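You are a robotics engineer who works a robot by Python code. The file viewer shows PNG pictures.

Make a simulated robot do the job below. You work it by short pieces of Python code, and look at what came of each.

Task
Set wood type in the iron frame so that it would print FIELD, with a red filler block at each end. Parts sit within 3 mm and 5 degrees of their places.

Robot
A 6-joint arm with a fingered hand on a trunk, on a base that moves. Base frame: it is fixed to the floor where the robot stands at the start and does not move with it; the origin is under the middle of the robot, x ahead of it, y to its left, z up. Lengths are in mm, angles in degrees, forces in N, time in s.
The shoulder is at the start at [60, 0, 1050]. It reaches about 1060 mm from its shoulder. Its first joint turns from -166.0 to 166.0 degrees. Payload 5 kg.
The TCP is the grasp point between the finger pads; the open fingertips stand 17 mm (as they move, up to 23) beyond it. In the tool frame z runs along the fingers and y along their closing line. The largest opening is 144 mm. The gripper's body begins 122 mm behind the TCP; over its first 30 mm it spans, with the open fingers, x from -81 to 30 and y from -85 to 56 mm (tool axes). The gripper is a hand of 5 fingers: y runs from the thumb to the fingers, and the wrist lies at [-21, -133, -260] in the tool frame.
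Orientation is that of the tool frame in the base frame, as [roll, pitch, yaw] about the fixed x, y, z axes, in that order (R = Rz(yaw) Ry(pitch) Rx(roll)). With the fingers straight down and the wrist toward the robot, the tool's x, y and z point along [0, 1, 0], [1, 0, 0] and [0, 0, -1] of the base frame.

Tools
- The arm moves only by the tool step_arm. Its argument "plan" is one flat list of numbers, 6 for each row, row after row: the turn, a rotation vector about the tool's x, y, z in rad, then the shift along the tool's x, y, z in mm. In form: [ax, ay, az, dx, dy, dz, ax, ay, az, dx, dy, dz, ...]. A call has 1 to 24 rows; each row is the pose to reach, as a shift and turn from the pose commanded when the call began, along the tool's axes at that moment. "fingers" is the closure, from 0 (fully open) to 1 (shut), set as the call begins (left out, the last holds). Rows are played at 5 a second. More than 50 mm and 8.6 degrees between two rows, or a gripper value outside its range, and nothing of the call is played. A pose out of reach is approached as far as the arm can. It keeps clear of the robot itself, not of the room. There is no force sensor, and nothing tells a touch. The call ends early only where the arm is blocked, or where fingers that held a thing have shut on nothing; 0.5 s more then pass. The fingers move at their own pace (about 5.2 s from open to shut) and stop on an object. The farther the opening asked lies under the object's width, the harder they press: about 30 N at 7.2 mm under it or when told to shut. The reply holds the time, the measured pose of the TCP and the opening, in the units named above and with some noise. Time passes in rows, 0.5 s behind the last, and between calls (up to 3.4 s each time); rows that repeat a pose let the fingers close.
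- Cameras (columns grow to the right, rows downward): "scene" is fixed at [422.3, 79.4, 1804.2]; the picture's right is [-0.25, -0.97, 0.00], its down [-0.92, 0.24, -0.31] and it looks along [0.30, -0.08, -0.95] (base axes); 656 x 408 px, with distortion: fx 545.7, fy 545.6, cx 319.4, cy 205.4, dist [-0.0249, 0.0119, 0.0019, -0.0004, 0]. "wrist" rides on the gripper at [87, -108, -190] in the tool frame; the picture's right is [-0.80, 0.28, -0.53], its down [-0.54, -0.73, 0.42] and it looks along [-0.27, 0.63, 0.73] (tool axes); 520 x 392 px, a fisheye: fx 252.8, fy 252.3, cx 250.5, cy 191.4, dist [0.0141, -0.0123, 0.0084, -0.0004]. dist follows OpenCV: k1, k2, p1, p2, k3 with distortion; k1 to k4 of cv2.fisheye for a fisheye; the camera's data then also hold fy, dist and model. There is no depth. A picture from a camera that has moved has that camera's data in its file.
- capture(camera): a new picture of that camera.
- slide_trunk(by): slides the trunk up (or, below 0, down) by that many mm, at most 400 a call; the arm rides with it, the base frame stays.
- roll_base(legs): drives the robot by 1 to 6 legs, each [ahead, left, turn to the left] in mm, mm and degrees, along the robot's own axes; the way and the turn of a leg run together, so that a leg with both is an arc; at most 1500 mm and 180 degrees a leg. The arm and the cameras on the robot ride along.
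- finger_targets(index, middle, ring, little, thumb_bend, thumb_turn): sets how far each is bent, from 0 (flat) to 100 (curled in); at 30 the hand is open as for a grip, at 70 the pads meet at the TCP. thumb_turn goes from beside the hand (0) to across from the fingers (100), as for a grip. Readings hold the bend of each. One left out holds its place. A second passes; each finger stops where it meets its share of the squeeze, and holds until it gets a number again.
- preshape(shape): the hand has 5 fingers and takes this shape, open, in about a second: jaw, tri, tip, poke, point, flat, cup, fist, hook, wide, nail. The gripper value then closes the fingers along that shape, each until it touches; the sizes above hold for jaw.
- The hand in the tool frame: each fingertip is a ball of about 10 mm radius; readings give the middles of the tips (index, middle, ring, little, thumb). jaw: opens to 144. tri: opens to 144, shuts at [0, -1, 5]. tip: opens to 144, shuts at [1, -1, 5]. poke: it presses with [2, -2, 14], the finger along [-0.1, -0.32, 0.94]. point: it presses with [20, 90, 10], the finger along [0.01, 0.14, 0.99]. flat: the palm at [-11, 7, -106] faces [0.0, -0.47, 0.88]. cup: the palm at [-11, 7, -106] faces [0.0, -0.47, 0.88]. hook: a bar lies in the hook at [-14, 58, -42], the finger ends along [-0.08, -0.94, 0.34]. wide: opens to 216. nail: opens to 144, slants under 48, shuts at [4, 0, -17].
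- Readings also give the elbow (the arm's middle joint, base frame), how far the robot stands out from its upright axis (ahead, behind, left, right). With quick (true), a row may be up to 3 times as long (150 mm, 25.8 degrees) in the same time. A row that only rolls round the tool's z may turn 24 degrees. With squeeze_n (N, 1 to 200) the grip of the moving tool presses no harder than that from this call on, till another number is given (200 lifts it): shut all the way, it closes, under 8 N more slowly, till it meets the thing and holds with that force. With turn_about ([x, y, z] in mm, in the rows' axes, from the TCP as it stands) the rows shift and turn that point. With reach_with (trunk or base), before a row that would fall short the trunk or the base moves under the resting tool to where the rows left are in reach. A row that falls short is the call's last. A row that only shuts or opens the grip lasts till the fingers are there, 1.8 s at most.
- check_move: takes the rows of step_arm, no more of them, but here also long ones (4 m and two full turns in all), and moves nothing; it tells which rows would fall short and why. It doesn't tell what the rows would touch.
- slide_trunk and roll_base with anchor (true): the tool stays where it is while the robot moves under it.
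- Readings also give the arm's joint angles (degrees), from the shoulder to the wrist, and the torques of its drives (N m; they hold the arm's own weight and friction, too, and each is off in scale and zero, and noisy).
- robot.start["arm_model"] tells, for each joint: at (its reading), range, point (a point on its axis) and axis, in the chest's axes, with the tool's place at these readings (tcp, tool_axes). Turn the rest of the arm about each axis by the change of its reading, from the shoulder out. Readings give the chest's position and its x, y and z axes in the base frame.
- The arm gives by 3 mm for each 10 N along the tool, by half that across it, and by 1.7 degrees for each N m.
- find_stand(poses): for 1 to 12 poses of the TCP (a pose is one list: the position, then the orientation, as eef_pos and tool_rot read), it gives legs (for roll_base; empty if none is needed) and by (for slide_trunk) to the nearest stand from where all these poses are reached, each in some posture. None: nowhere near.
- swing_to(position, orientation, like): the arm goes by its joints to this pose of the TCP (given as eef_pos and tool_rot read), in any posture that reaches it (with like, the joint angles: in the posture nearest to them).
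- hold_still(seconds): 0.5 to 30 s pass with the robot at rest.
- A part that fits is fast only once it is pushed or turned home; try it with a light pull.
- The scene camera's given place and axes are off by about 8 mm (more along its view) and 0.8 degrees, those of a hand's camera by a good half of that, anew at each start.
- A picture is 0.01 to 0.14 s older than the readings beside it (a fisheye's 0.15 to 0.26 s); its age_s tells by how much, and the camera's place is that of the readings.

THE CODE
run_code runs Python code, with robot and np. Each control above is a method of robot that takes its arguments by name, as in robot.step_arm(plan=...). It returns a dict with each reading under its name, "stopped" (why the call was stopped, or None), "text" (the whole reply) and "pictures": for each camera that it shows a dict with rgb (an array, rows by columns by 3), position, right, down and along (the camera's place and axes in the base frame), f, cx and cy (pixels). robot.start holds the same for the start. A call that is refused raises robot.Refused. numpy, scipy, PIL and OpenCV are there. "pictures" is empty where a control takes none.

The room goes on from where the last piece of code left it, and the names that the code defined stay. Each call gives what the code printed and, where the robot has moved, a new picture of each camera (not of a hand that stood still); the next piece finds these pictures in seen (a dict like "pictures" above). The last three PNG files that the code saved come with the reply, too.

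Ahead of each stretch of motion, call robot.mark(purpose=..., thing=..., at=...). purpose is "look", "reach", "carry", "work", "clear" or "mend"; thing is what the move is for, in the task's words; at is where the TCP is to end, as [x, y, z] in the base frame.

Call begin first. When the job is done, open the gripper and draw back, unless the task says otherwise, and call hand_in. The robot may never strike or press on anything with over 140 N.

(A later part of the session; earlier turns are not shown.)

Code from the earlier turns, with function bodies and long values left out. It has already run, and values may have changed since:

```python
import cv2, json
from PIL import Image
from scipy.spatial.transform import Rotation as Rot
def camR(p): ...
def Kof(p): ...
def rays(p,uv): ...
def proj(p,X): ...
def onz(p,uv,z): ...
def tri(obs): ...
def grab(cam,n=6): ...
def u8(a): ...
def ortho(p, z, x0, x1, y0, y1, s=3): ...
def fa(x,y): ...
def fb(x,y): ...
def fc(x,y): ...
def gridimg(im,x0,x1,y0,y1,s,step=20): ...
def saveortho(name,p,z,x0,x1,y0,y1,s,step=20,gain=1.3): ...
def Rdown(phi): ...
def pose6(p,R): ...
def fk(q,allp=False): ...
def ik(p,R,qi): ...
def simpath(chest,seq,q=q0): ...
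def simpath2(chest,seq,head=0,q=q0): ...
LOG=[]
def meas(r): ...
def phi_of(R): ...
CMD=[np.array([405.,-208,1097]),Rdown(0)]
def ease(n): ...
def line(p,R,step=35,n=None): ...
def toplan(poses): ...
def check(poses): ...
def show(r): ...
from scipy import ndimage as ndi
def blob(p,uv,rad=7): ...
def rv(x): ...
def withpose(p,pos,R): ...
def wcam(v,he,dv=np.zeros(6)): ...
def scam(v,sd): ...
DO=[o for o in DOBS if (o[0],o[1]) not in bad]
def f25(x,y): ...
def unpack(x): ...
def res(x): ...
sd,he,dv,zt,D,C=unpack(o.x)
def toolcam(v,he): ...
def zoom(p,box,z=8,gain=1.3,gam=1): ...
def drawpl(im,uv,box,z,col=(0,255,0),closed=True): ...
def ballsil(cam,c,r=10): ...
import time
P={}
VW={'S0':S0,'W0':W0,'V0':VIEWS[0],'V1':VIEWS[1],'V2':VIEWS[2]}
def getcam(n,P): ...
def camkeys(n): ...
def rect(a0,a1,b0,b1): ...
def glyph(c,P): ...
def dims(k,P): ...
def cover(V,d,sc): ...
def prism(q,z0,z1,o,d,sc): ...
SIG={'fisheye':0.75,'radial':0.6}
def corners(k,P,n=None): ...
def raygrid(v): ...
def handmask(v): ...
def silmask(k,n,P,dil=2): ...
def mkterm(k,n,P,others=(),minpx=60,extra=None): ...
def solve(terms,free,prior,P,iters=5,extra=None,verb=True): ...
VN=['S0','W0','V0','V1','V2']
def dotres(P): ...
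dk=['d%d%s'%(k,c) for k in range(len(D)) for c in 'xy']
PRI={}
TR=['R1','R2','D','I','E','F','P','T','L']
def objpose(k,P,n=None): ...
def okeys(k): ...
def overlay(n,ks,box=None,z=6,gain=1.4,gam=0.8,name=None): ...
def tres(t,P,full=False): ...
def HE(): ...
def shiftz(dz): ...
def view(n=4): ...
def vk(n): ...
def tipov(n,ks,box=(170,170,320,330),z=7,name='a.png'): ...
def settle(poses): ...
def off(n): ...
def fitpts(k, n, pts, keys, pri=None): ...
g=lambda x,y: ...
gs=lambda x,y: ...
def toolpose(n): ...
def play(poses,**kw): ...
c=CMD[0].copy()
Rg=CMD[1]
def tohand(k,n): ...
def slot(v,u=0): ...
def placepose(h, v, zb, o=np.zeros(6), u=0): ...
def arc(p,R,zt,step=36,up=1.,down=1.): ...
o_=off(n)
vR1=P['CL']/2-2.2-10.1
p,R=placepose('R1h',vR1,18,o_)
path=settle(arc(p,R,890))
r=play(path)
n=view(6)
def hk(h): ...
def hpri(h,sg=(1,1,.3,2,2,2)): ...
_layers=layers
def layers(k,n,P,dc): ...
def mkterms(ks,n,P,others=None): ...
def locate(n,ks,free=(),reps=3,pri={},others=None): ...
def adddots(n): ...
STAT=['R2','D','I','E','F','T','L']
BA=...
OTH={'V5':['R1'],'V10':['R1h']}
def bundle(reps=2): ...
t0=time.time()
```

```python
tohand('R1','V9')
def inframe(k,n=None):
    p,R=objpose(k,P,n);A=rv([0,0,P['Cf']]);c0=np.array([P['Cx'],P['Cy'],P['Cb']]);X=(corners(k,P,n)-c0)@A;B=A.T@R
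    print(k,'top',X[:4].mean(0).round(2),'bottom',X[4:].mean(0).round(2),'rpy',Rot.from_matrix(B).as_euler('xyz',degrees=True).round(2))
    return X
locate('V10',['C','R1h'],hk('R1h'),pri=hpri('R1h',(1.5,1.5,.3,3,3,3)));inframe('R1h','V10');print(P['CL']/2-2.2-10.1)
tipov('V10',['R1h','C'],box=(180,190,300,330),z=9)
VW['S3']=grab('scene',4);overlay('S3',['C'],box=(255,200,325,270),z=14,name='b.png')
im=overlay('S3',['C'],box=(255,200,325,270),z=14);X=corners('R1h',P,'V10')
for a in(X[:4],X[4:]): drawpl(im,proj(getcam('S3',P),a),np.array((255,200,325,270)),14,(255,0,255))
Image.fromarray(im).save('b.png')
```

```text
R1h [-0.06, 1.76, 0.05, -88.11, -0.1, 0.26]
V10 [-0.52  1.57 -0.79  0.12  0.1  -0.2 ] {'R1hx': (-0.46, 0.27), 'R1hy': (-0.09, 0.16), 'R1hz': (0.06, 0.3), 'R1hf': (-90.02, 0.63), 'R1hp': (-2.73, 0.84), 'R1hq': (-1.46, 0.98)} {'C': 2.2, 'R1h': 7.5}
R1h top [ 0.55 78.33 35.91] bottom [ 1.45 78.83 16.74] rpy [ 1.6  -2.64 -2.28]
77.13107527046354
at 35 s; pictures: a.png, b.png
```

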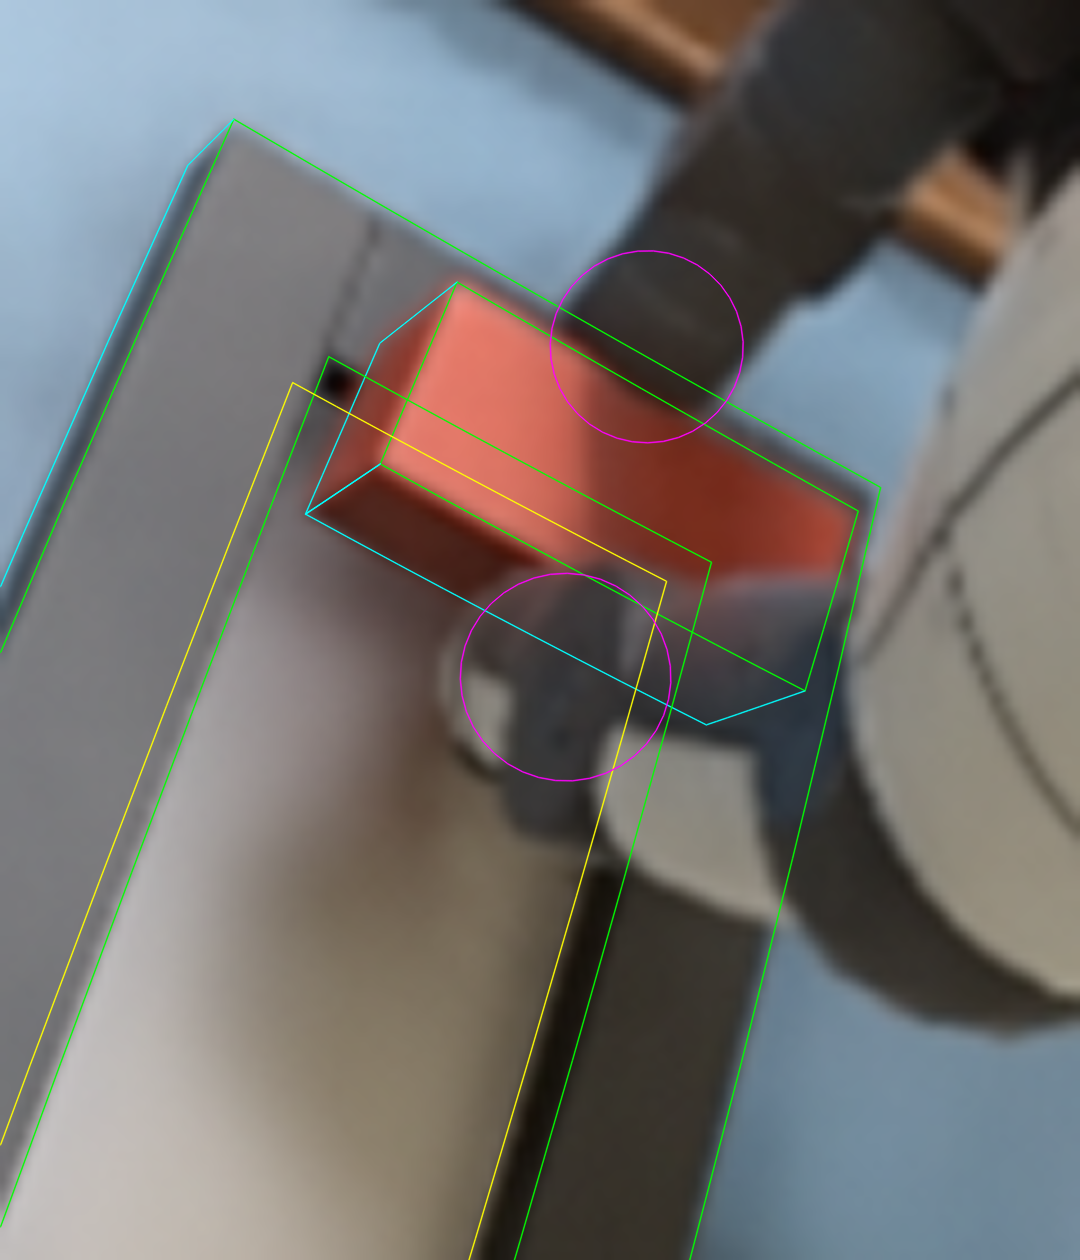

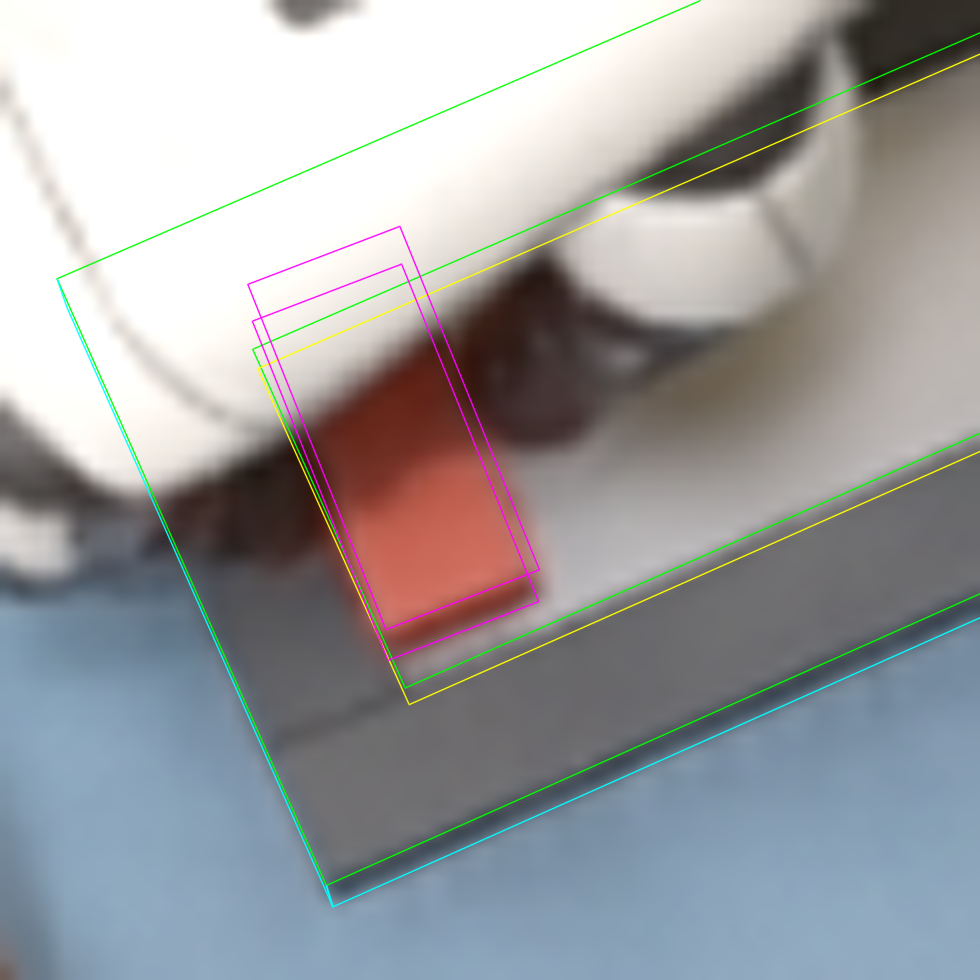

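```python
def adj(du,dv_,dz,dyaw=0):
    return CMD[0]+rv([0,0,P['Cf']])@np.array([du,dv_,dz]),rv([0,0,dyaw])@CMD[1]
p,R=adj(-0.9,-1.7,-11,1.8)
robot.mark(purpose='carry',thing='red filler block',at=list(p))
r=play(settle([(p+[0,0,7.5],R),(p+[0,0,3.5],R),(p,R)]));show(r);n=view(6)
locate(n,['C','R1h'],hk('R1h'),pri=hpri('R1h',(1.5,1.5,.3,3,3,3)));inframe('R1h',n)
tipov(n,['R1h','C'],box=(180,190,300,330),z=9)
```

```text
t 36.8 pos [685.4, 74.3, 853.5] rot [-180.0, -0.1, -170.5] meas-cmd [ 0.8  0.4 -0.2] [-0.02  0.1  -0.15] open 17.3 
 tips [1.1, 18.3, 5.5] [-1.6, -19.7, 3.9] bend [64.0, 100.0, 100.0, 100.0, 66.0, 100.0] 
 q [9.5, 24.1, 0.0, 96.4, 8.8, 91.1, -149.9] tau [0.75, -28.64, -0.94, -9.04, 1.73, 1.89, 0.12] chest [122.6, 37.2, 980.7]
V11 [-0.29  1.73  0.83  0.19  0.06 -0.18] {'R1hx': (-0.29, 0.29), 'R1hy': (-0.29, 0.19), 'R1hz': (0.06, 0.3), 'R1hf': (-89.29, 0.7), 'R1hp': (-3.76, 1.18), 'R1hq': (-1.4, 1.1)} {'C': 2.3, 'R1h': 8.1}
R1h top [ 0.12 76.92 26.54] bottom [ 1.38 77.44  7.38] rpy [ 1.56 -3.76  0.25]
at 37 s; pictures: scene, wrist, a.png
```

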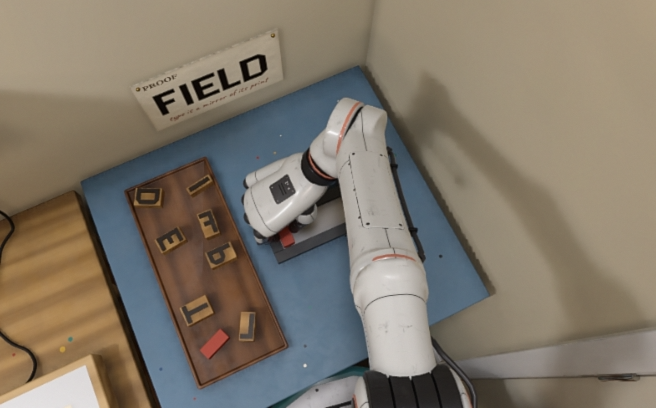

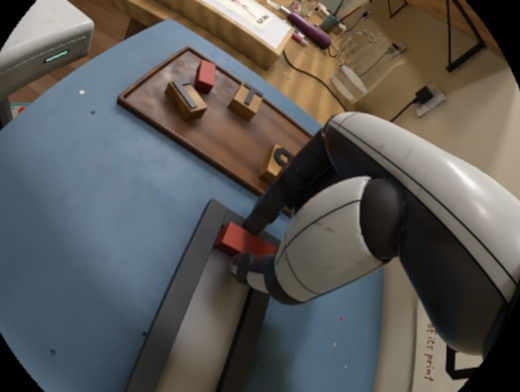

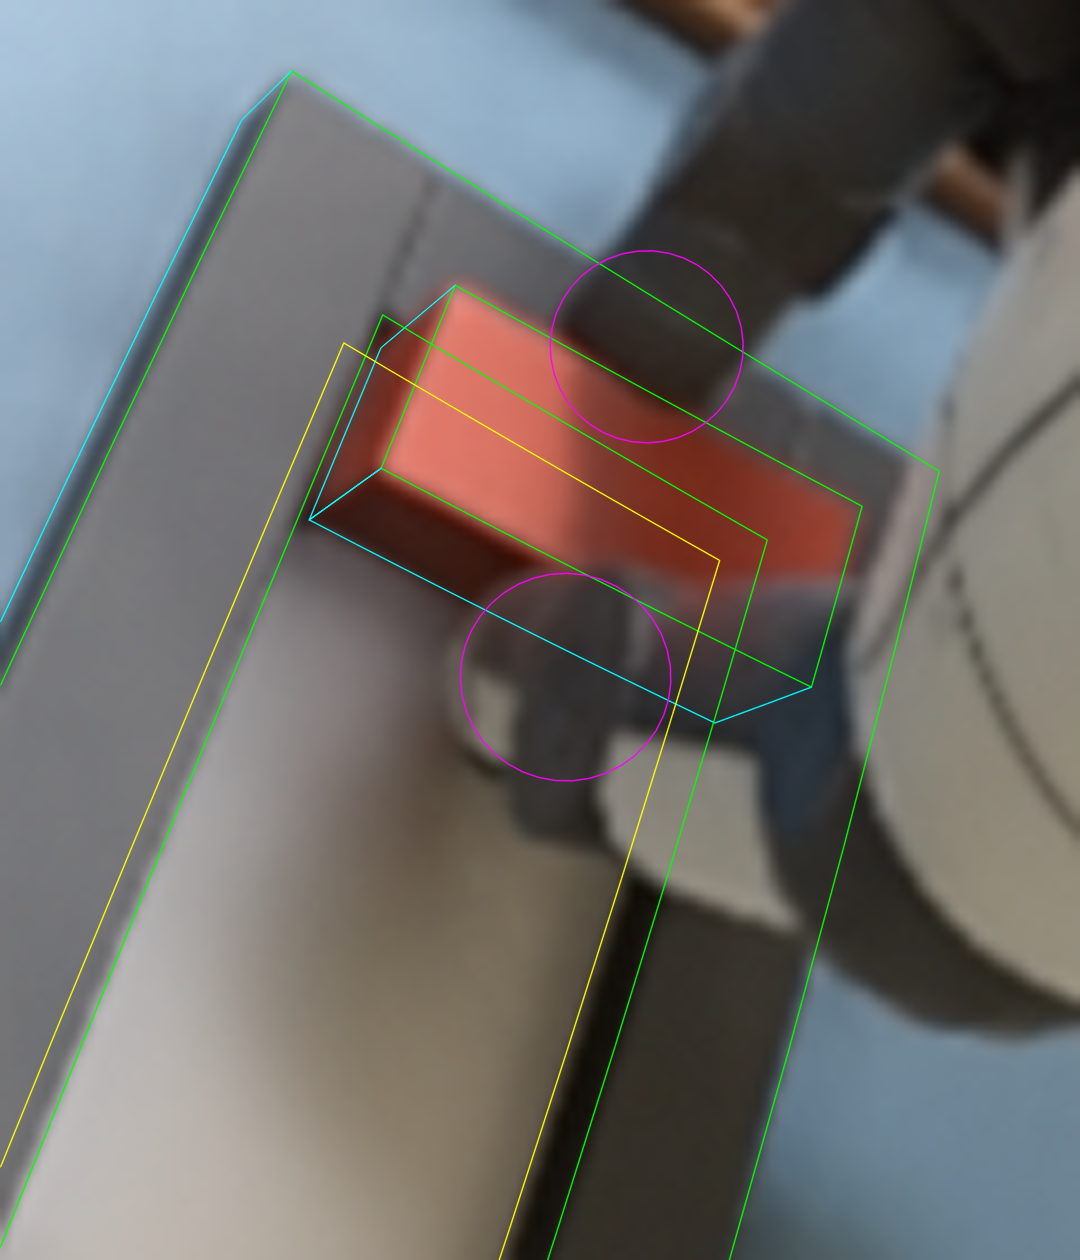

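```python
p,R=adj(-1.2,-0.2,-2.5,0)
r=play(settle([(p+[0,0,2.5],R),(p,R)]));show(r);n=view(6)
locate(n,['C','R1h'],hk('R1h'),pri=hpri('R1h',(1.5,1.5,.3,3,3,3)));inframe('R1h',n)
tipov(n,['R1h','C'],box=(180,190,300,330),z=9)
Image.fromarray(np.hstack([zoom(VW[x],(200,205,285,285),6,2.2,0.6) for x in('V10','V11',n)])).save('b.png')
```

```text
t 37.4 pos [683.5, 75.1, 851.5] rot [179.9, 0.0, -170.5] meas-cmd [0.1 1.6 0.3] [ 0.1   0.02 -0.15] open 17.3 
 tips [1.1, 18.3, 5.5] [-2.7, -19.9, 3.4] bend [64.0, 100.0, 100.0, 100.0, 66.0, 100.0] 
 q [9.6, 24.0, 0.0, 96.7, 9.0, 90.9, -150.0] tau [1.36, -26.82, -0.79, -8.4, 1.21, 2.16, 0.06] chest [122.7, 37.2, 980.7]
V12 [-0.19  2.32  1.49  0.17  0.04 -0.2 ] {'R1hx': (-0.67, 0.29), 'R1hy': (0.05, 0.17), 'R1hz': (0.06, 0.3), 'R1hf': (-88.44, 0.67), 'R1hp': (-3.72, 1.03), 'R1hq': (-0.07, 1.03)} {'C': 2.2, 'R1h': 8.8}
R1h top [-1.22 76.9  24.69] bottom [2.000e-02 7.697e+01 5.530e+00] rpy [ 0.14 -3.71  1.13]
at 37 s; pictures: scene, wrist, a.png, b.png
```

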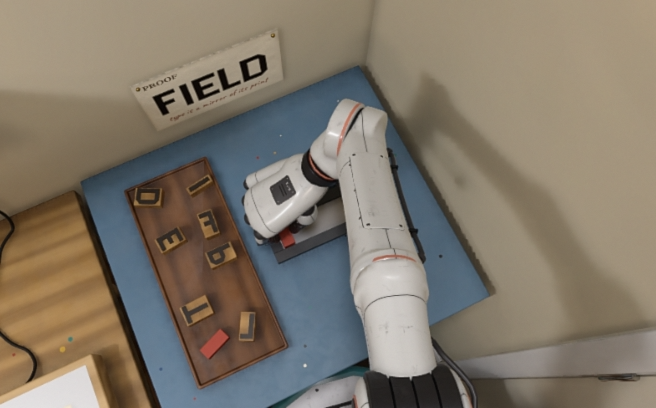

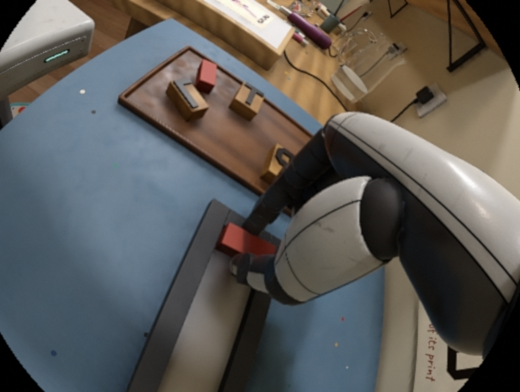

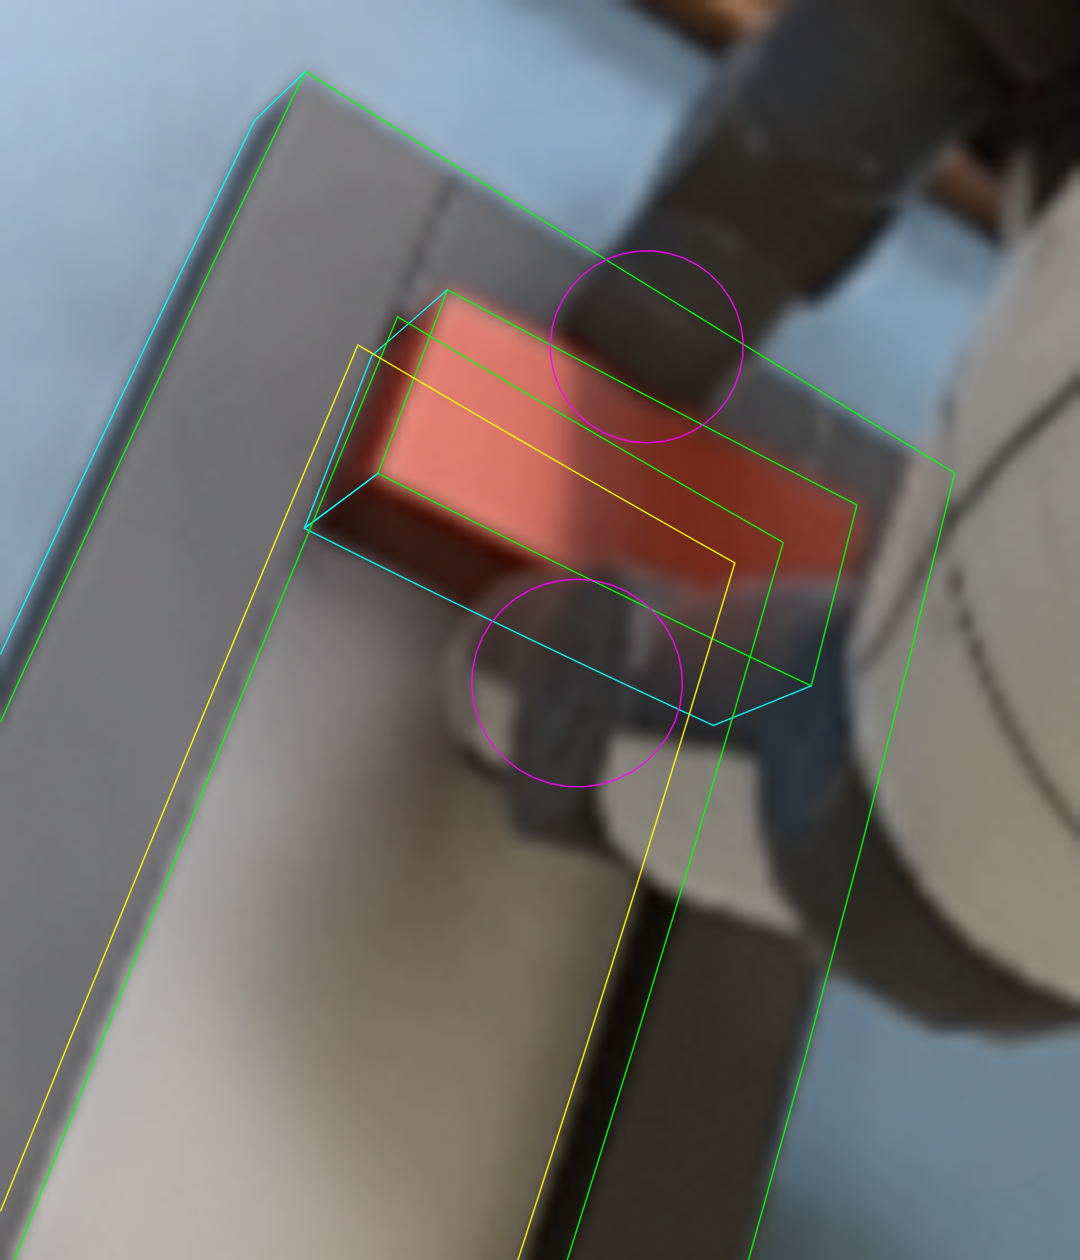

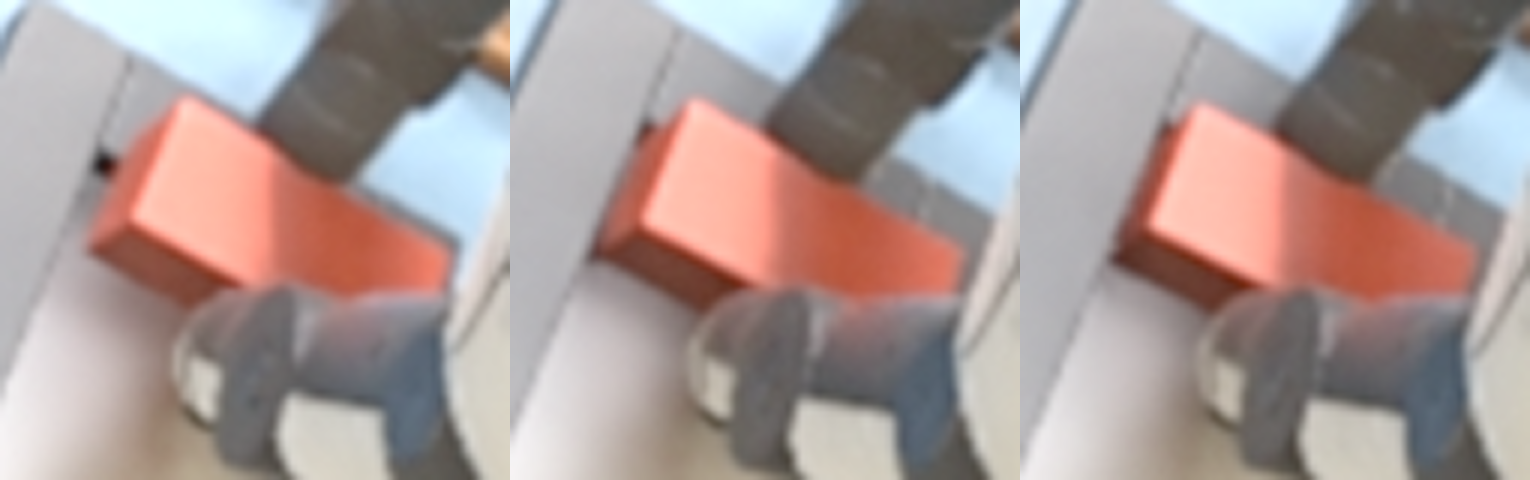

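```python
VW[n]['rgb']=(VW[n]['rgb']*6+grab('wrist',14)['rgb']*14)/20
def edgepos(v,a,b,ts,ch):
    a=np.array(a,float);b=np.array(b,float);e=(b-a)/np.linalg.norm(b-a);nn=np.array([-e[1],e[0]]);I=ch(np.asarray(v['rgb'],float));sv=np.arange(-3.5,3.51,0.1);out=[]
    for t in ts:
        pr=np.mean([ndi.map_coordinates(I,((a+(b-a)*t+e*d)+sv[:,None]*nn).T[::-1],order=3) for d in(-1.5,-.5,.5,1.5)],0)
        gr=np.abs(ndi.gaussian_filter1d(pr,5,order=1));w=np.clip(gr-0.6*gr.max(),0,None);out.append((w*sv).sum()/w.sum())
    return np.round(out,2)
g9=lambda x,y:np.array([180+(x+.5)/9-.5,190+(y+.5)/9-.5])
c0,c3,c2,c1,c4,c5=g9(380,464),g9(457,282),g9(857,511),g9(805,691),g9(306,514),g9(707,724)
red=lambda I:I[...,0]-I[...,1];Rr=lambda I:I[...,0];Gr=lambda I:I[...,1]
for x in('V10','V11','V12'):
    v=VW[x];print(x,'near',edgepos(v,c0,c3,[.2,.5,.8],Rr),'left',edgepos(v,c3,c2,[.08,.18,.6,.75,.9],red),'far',edgepos(v,c2,c1,[.2],red),'right',edgepos(v,c0,c1,[.1,.25],Rr),'bot',edgepos(v,c4,c5,[.1,.25],Gr),'vert',edgepos(v,c0,c4,[.35,.7],Rr))
cam=getcam(n,P);b0=proj(cam,corners('R1h',P,n));Q=dict(P);Q['R1hp']-=5;Q['R1hy']+=0.45;print((proj(cam,corners('R1h',Q,n))-b0).round(2))
Image.fromarray(np.hstack([zoom(VW[x],(200,205,285,285),9,2.5,0.7) for x in('V10',n)])).save('b.png')
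VW['S4']=grab('scene',4);Image.fromarray(np.hstack([zoom(VW[x],(268,220,308,260),20,1.8,0.7) for x in('S3','S4')])).save('a.png')
```

```text
V10 near [-0.33 -0.3  -0.3 ] left [-0.52 -0.45  0.38  0.35  0.14] far [-0.29] right [0.29 0.46] bot [0.15 0.5 ] vert [0.06 0.06]
V11 near [-0.08 -0.27 -0.27] left [ 0.07  0.06  0.11  0.17 -0.13] far [-0.38] right [0.65 0.54] bot [0.65 0.77] vert [-0.48 -0.77]
V12 near [-0.41 -0.73 -0.69] left [ 0.9   0.59  0.12 -0.3  -0.53] far [-0.87] right [1.27 1.04] bot [1.37 1.01] vert [0.05 0.92]
[[-1.31  0.51]
 [ 0.84 -0.8 ]
 [ 0.81 -0.92]
 [-1.33  0.67]
 [ 0.48  1.26]
 [ 2.19  0.  ]
 [ 2.1  -0.1 ]
 [ 0.37  1.39]]
at 37 s; pictures: b.png, a.png
```

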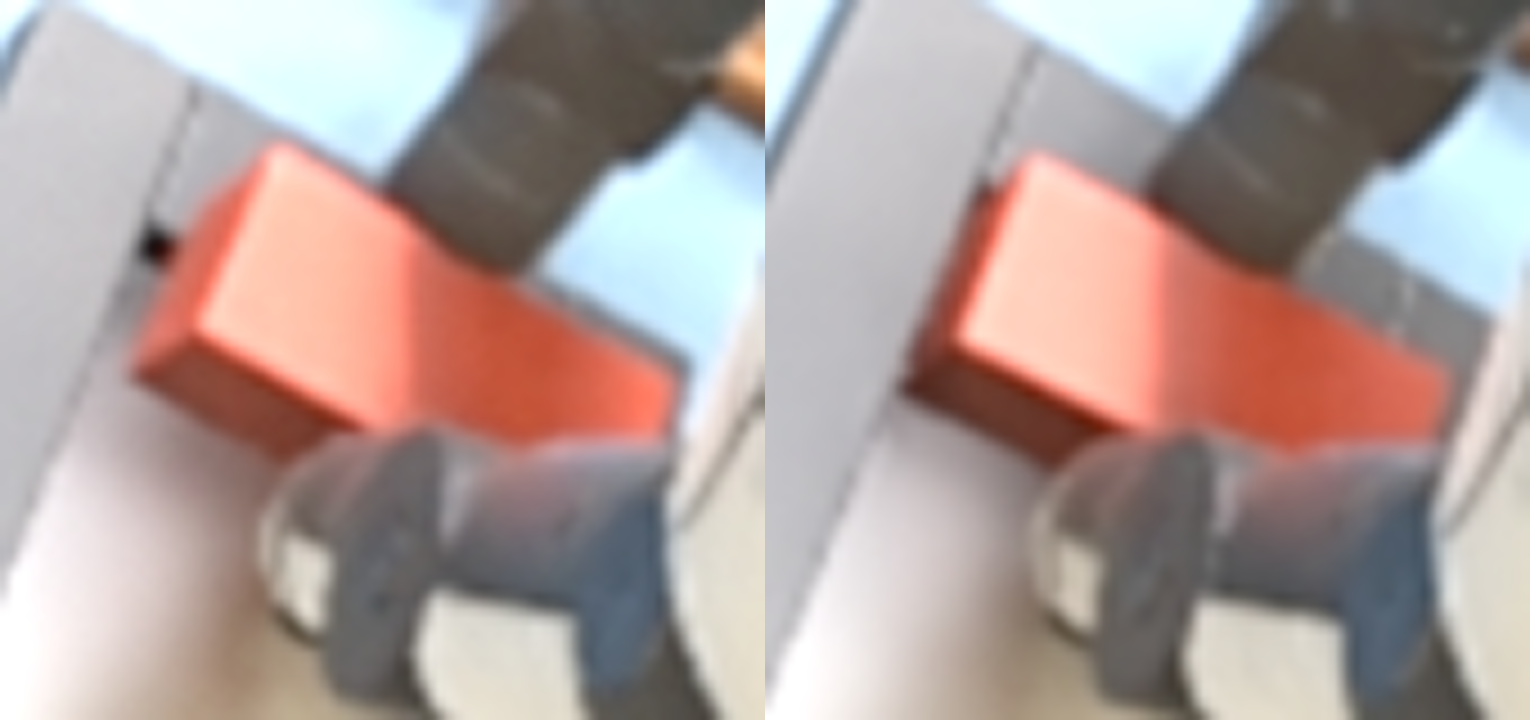

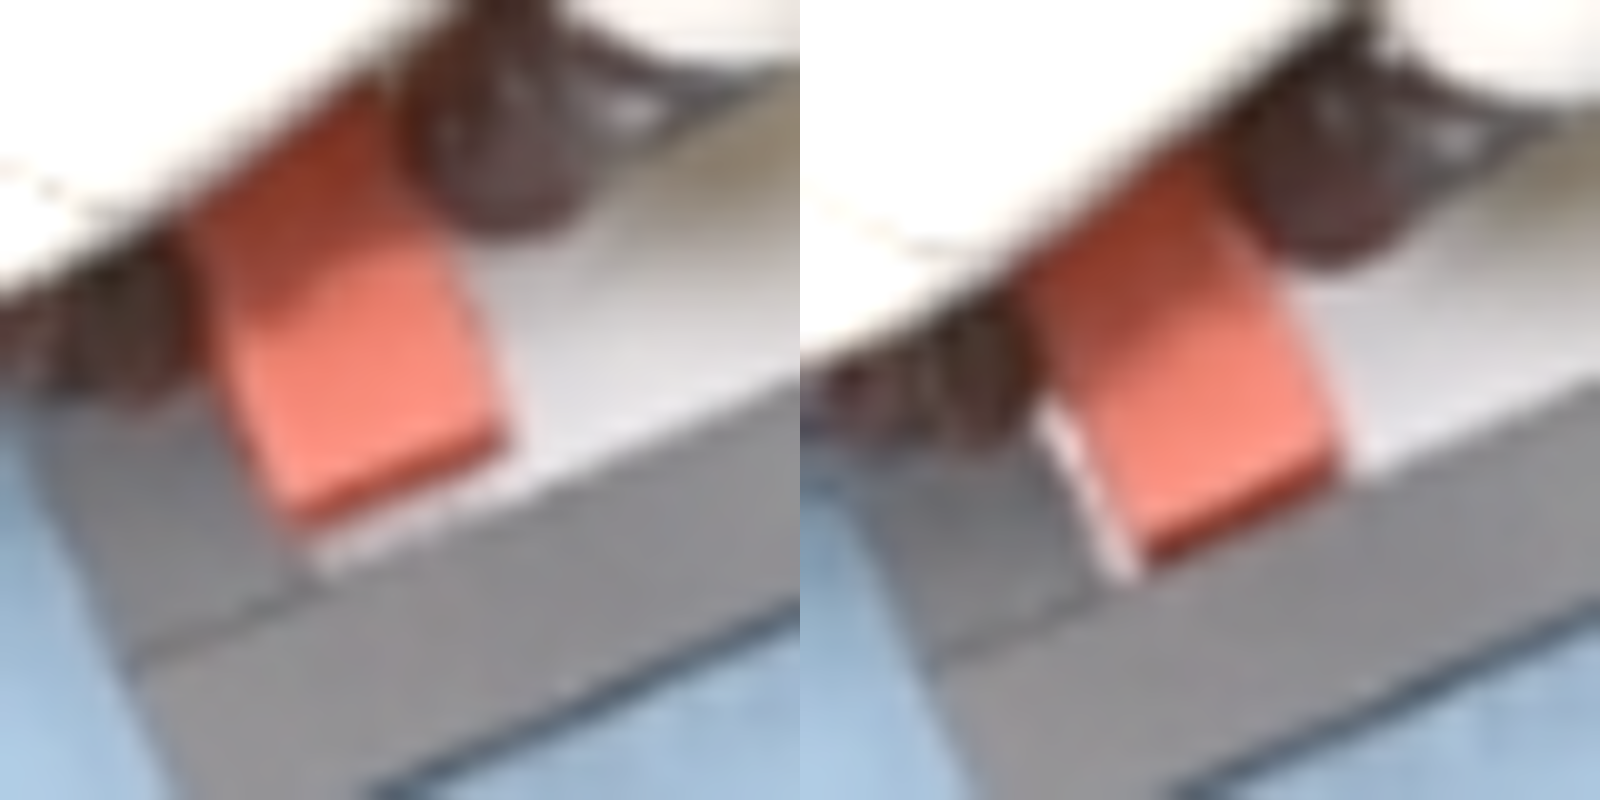

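```python
robot.mark(purpose='clear',thing='red filler block',at=list(CMD[0]+[0,0,30]))
p,R=adj(0.2,0,0.8)
r=play([(p,R),(p+[0,0,0.4],R)],fingers=0.74);show(r);n=view(6)
def inC(k,v,u=0):
    t=slot(v,u);P[k+'cx'],P[k+'cy'],P[k+'cf']=t[0],t[1],P['Cf']
def ck_(k): return [k+x for x in 'xyf']
inC('R1',77)
locate(n,['C','R1c'],ck_('R1c'));inframe('R1c',n)
tipov(n,['R1c','C'],box=(180,190,300,330),z=9)
```

```text
t 39.1 pos [683.5, 74.5, 852.0] rot [-180.0, -0.1, -170.5] meas-cmd [-0.1  1.  -0.4] [-0.02  0.1  -0.15] open 40.3 
 tips [0.4, 29.7, 5.9] [0.4, -30.5, 4.4] bend [59.0, 94.0, 95.0, 96.0, 59.0, 100.0] 
 q [9.5, 24.1, 0.0, 96.5, 8.9, 91.0, -149.9] tau [1.57, -28.02, -0.63, -8.94, 1.47, 2.15, 0.14] chest [122.7, 37.3, 980.7]
V13 [ 0.17  2.16  0.81  0.23  0.12 -0.19] {'R1cx': (684.63, 0.14), 'R1cy': (72.86, 0.21), 'R1cf': (10.08, 0.47)} {'C': 2.1, 'R1c': 8.8}
R1c top [-0.31 74.43 19.2 ] bottom [-0.31 74.43  0.  ] rpy [0.   0.   0.21]
at 39 s; pictures: scene, wrist, a.png
```

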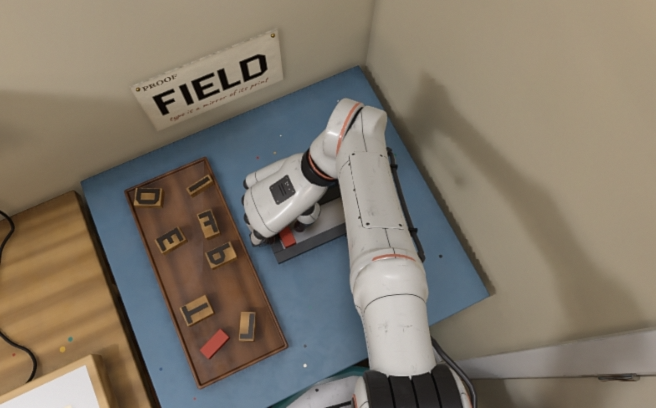

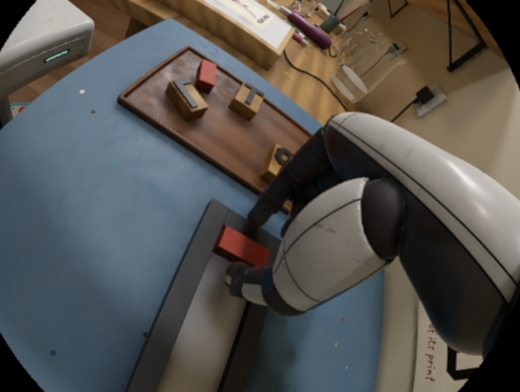

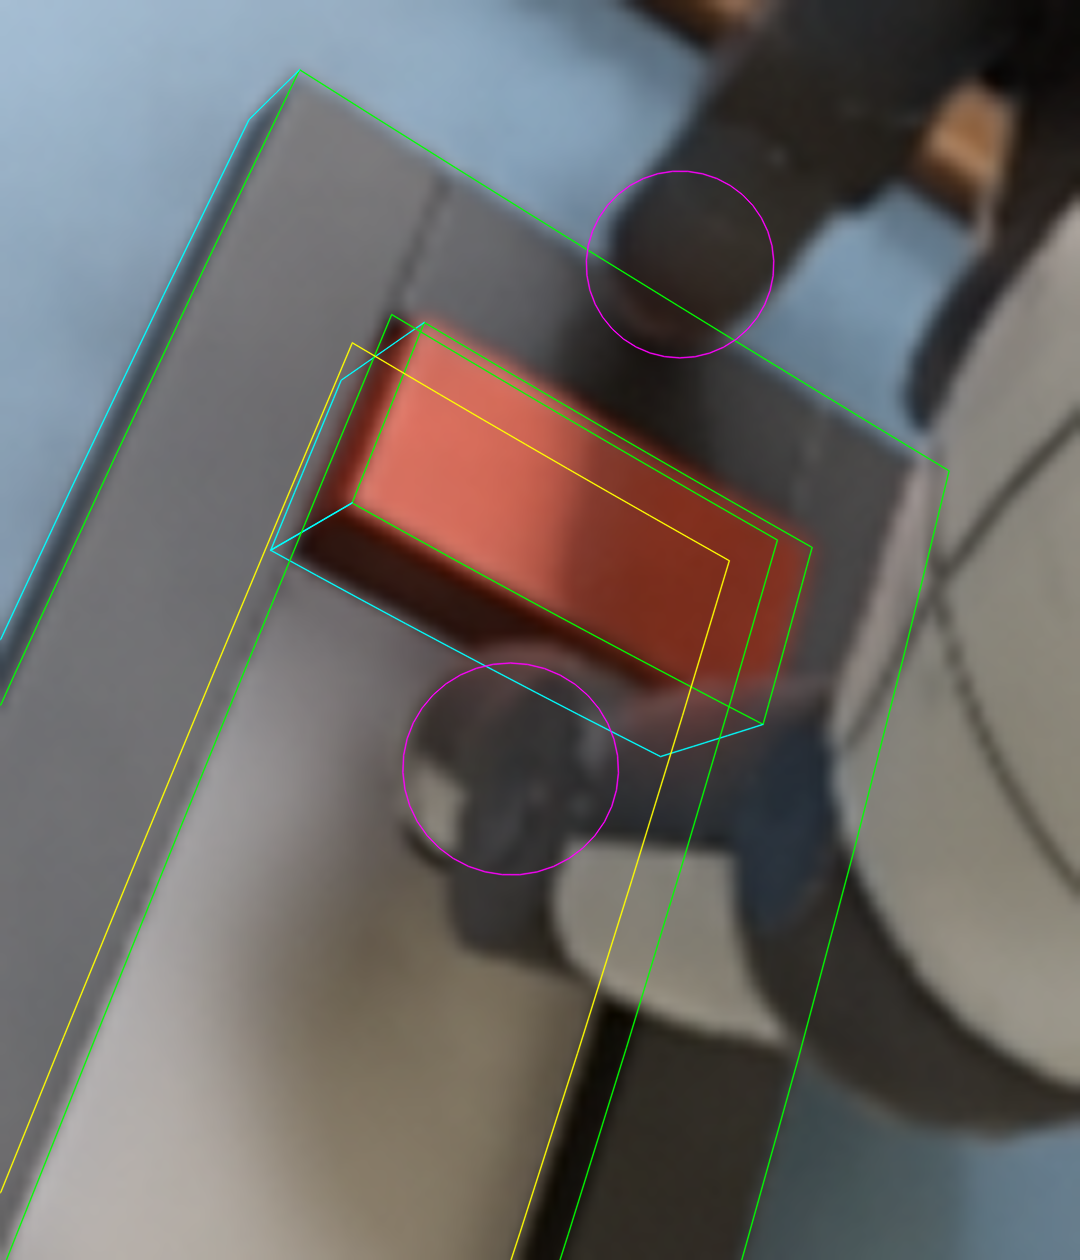

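```python
_layers2=layers;_okeys=okeys
def okeys(k): return sorted(set(sum([_okeys(x) for x in k],[]))|set(_okeys('C'))) if isinstance(k,tuple) else _okeys(k)
def layers(k,n,P,dc):
    if not isinstance(k,tuple): return _layers2(k,n,P,dc)
    out=_layers2('C',n,P,dc);hole=out[2][0]+out[3][0];out=[(c,min(m,1)) for c,m in out]
    cam=getcam(n,P);CR=np.array([cam['right'],cam['down'],cam['along']]).T;sc=cam['f']/SIG[cam['model']]
    for b in k:
        p,R=objpose(b,P,VW[n].get('at',n));o=R.T@(cam['position']-p);d=dc@(R.T@CR).T
        l,w,h=dims(b,P);q=rect(-l/2,l/2,-w/2,w/2);zr=P['Cz']-p[2]
        t,S=prism(q,max(-h,zr),0,o,d,sc)
        if zr>-h+0.05:
            _,S2=prism(q,-h,0,o,d,sc);S=[a+np.minimum(np.clip(c-a,0,1),np.clip(hole,0,1)) for a,c in zip(S,S2)]
        new=[(t,2)]+[(x,1) for x in S];tot=np.clip(t+sum(S),0,1)
        out=[(c*(1-tot),m) for c,m in out]+new
        g=glyph(b[0],P)
        if g:
            gt=0;gs=0
            for q in g:
                a,c=prism(q,0,P['hg'],o,d,sc);gt=gt+a;gs=gs+sum(c)
            gt=np.clip(gt,0,1);ga=np.clip(gt+gs,0,1)
            out=[(c*(1-ga),m) for c,m in out]+[(gt,1),(ga-gt,0)]
    return out
_objpose=objpose
def objpose(k,P,n=None): return _objpose(k,P,VW[n].get('at',n) if n else None)
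def frameterms(ks,n,P,T=28):
    cam=getcam(n,P);A=rv([0,0,P['Cf']])
    ks=sorted(ks,key=lambda k:-abs((A.T@(objpose(k,P,n)[0]-cam['position']))[1]))
    sm={k:silmask(k,n,P,4) for k in ks};m=silmask('C',n,P,5)
    for k in ks:m|=sm[k]
    m&=~handmask(cam);L=layers(tuple(ks),n,P,raygrid(cam)[m]);e=np.zeros(m.shape,bool);e[m]=np.max([c for c,_ in L],0)<0.9
    m&=ndi.binary_dilation(e,iterations=2);yy,xx=np.nonzero(m);idx=(yy//T)*100+xx//T;out=[]
    for u in np.unique(idx):
        j=idx==u
        if j.sum()<60: continue
        x=(xx[j]-xx[j].mean())/20;y=(yy[j]-yy[j].mean())/20
        B={o:np.stack([x**a*y**b for a in range(o+1) for b in range(o+1-a)],1) for o in range(3)}
        out.append(dict(k=tuple(k for k in ks if sm[k][yy[j],xx[j]].any()),n=n,dc=raygrid(cam)[yy[j],xx[j]],I=np.asarray(cam['rgb'],float)[yy[j],xx[j]],B=B,w=np.ones(j.sum())))
    return out
def locF(ns,ks,free,pri={},reps=2,tray=()):
    for rep in range(reps):
        tt=sum([frameterms(ks,x,P)+mkterms(list(tray),x,P,list(tray)+ks) for x in ns],[]);sg_,e=solve(tt,sum([vk(x) for x in ns if x[0]=='V'],[])+list(free),{**PRI,**pri},P,4,verb=False)
    print([(x,off(x).round(2)) for x in ns if x[0]=='V'],{k:(round(float(P[k]),2),round(float(sg_[k]),2)) for k in free},'rms',np.mean(e).round(1),np.max(e).round(1))
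    for k in ks: inframe(k,ns[0])
t0=time.time();locF([n],['R1c'],ck_('R1c'));print(time.time()-t0)
VW['S5']=grab('scene',4);overlay('S5',['C','R1c'],box=(265,215,315,265),z=20,name='b.png');
```

```text
[('V13', array([ 0.17,  2.16,  0.88,  0.24,  0.11, -0.21]))] {'R1cx': (684.44, 0.1), 'R1cy': (73.02, 0.15), 'R1cf': (10.24, 0.27)} rms 2.4 8.1
R1c top [-0.47 74.62 19.2 ] bottom [-0.47 74.62  0.  ] rpy [0.   0.   0.37]
1.66398286819458
at 39 s; pictures: b.png
```

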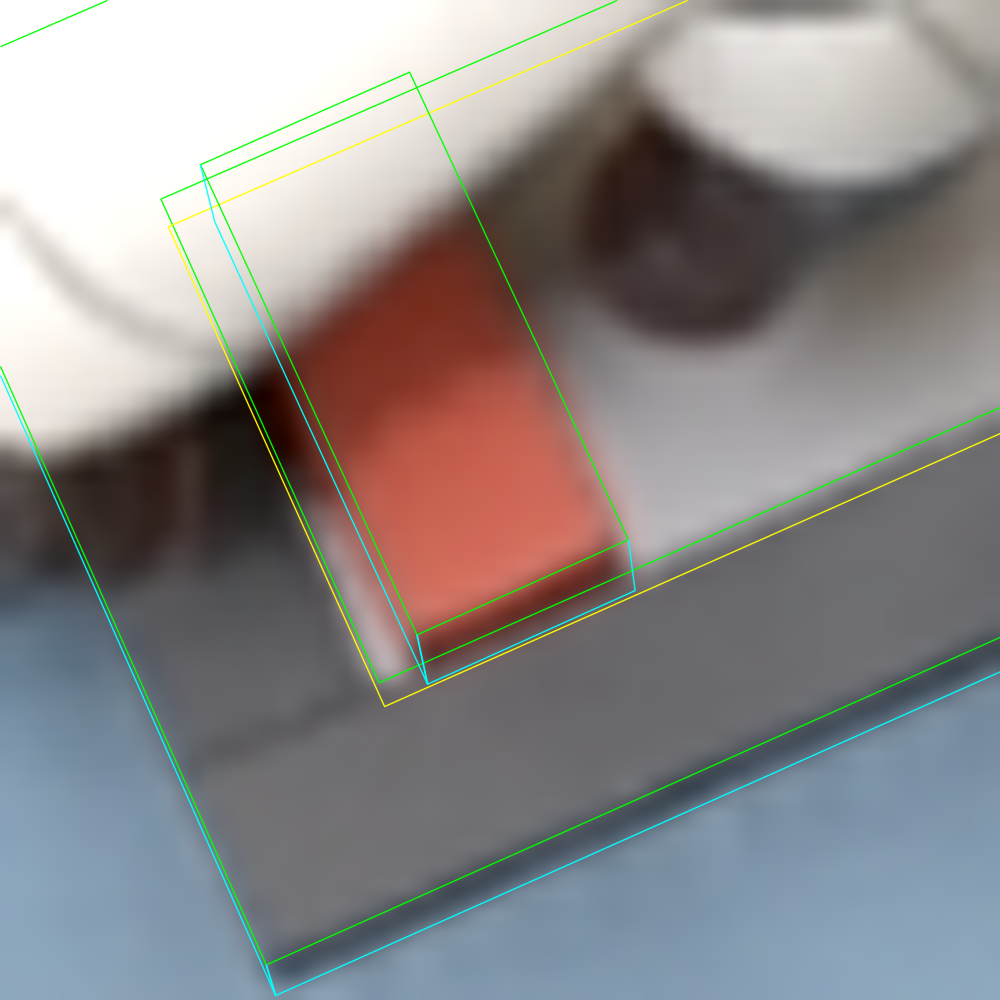

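```python
def orthoov(nn,z,x0,x1,y0,y1,sc,ks=(),step=10):
    im=gridimg(ortho(getcam(nn,P),z,x0,x1,y0,y1,sc)*1.6,x0,x1,y0,y1,sc,step)
    for k in ks:
        X=corners(k,P,nn)[:4];cv2.polylines(im,[np.c_[(y1-X[:,1])*sc,(x1-X[:,0])*sc].round().astype(np.int32)],True,(0,255,0),1)
    return im
Image.fromarray(np.hstack([orthoov(x,833,440,520,230,310,6) for x in('S0','V9','V10')])).save('a.png')
Image.fromarray(np.hstack([orthoov(x,833,465,545,100,180,6) for x in('S0','V2','V10')])).save('b.png')
Image.fromarray(orthoov('S0',833,680,900,140,370,5,['D','I','E','F','P'])).save('c.png')
```

```text
at 39 s; pictures: a.png, b.png, c.png
```

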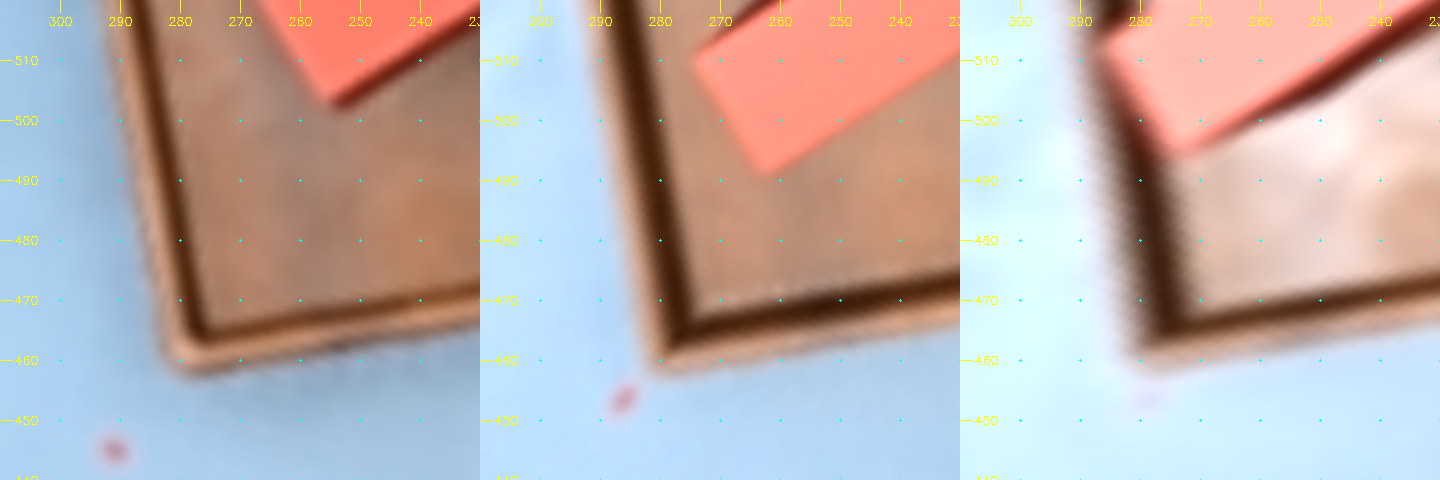

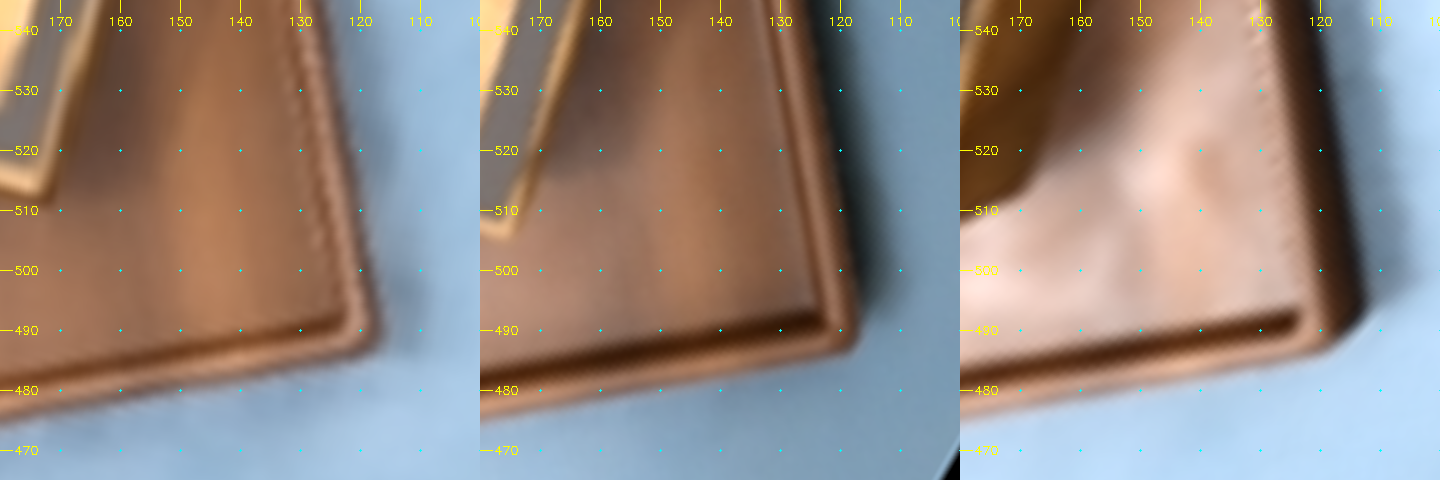

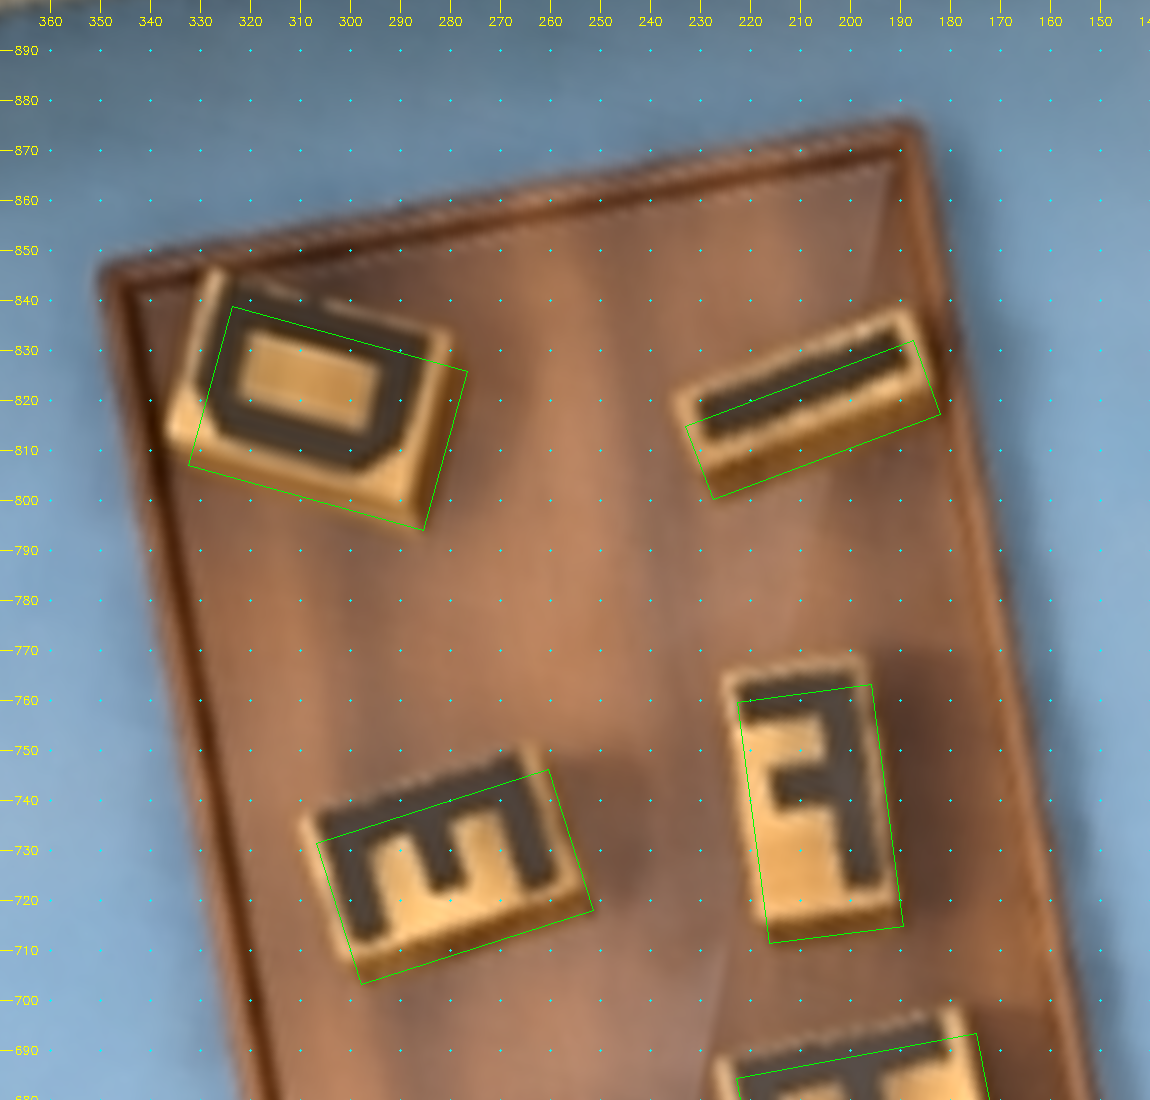

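```python
ZG=849.2
def grasppose(k,o,z=ZG,dy=0,df=0):
    R=Rdown(P[k+'f']+df-o[5]);return np.array([P[k+'x'],P[k+'y'],z])-o[:3]+R[:,1]*dy,R
def goto_hover(k,o,fingers=0.58,df=0,z=872,zt=895):
    p,R=grasppose(k,o,z,df=df)
    try: r=play(settle(arc(p,R,zt)),fingers=fingers)
    except RuntimeError as e:
        if 'held thing left' not in LOG[-1][0]['text'] or str(e)!='short': raise
        r=play(settle(arc(p,R,zt)),fingers=fingers)
    show(r);return view()
o_=np.array([0.9,1.4,0.2,.15,.06,-.05])
robot.mark(purpose='reach',thing='wood type D',at=list(grasppose('D',o_)[0]))
n=goto_hover('D',o_)
for i,k in enumerate(vk(n)): P[k]=o_[i];PRI[k]=(o_[i],PRI[k][1]*1.5)
locate(n,TR,ck_('D'));tipov(n,TR,box=(130,150,330,350),z=6)
VW['S6']=grab('scene',4)
```

```text
t 42.1 pos [814.6, 303.7, 871.7] rot [-179.8, -0.3, 164.5] meas-cmd [-1.   0.6 -0.1] [-0.11  0.34 -0.06] open 59.9 
 tips [-0.5, 40.2, 6.1] [0.1, -41.8, 4.0] bend [53.0, 93.0, 95.0, 96.0, 55.0, 100.0] 
 q [-12.0, 35.3, 0.0, 76.1, 21.4, 66.5, -99.4] tau [1.73, -36.4, -0.53, -11.03, 1.53, 0.41, 0.1] chest [122.9, 37.3, 980.7]
V14 [ 1.37 -0.33  0.08  0.01  0.15 -0.03] {'Dx': (816.77, 0.12), 'Dy': (304.82, 0.11), 'Df': (74.54, 0.28)} {'D': 7.1, 'I': 5.1, 'E': 8.0, 'F': 6.7, 'P': 8.8, 'T': 7.5}
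at 42 s; pictures: scene, wrist, a.png
```

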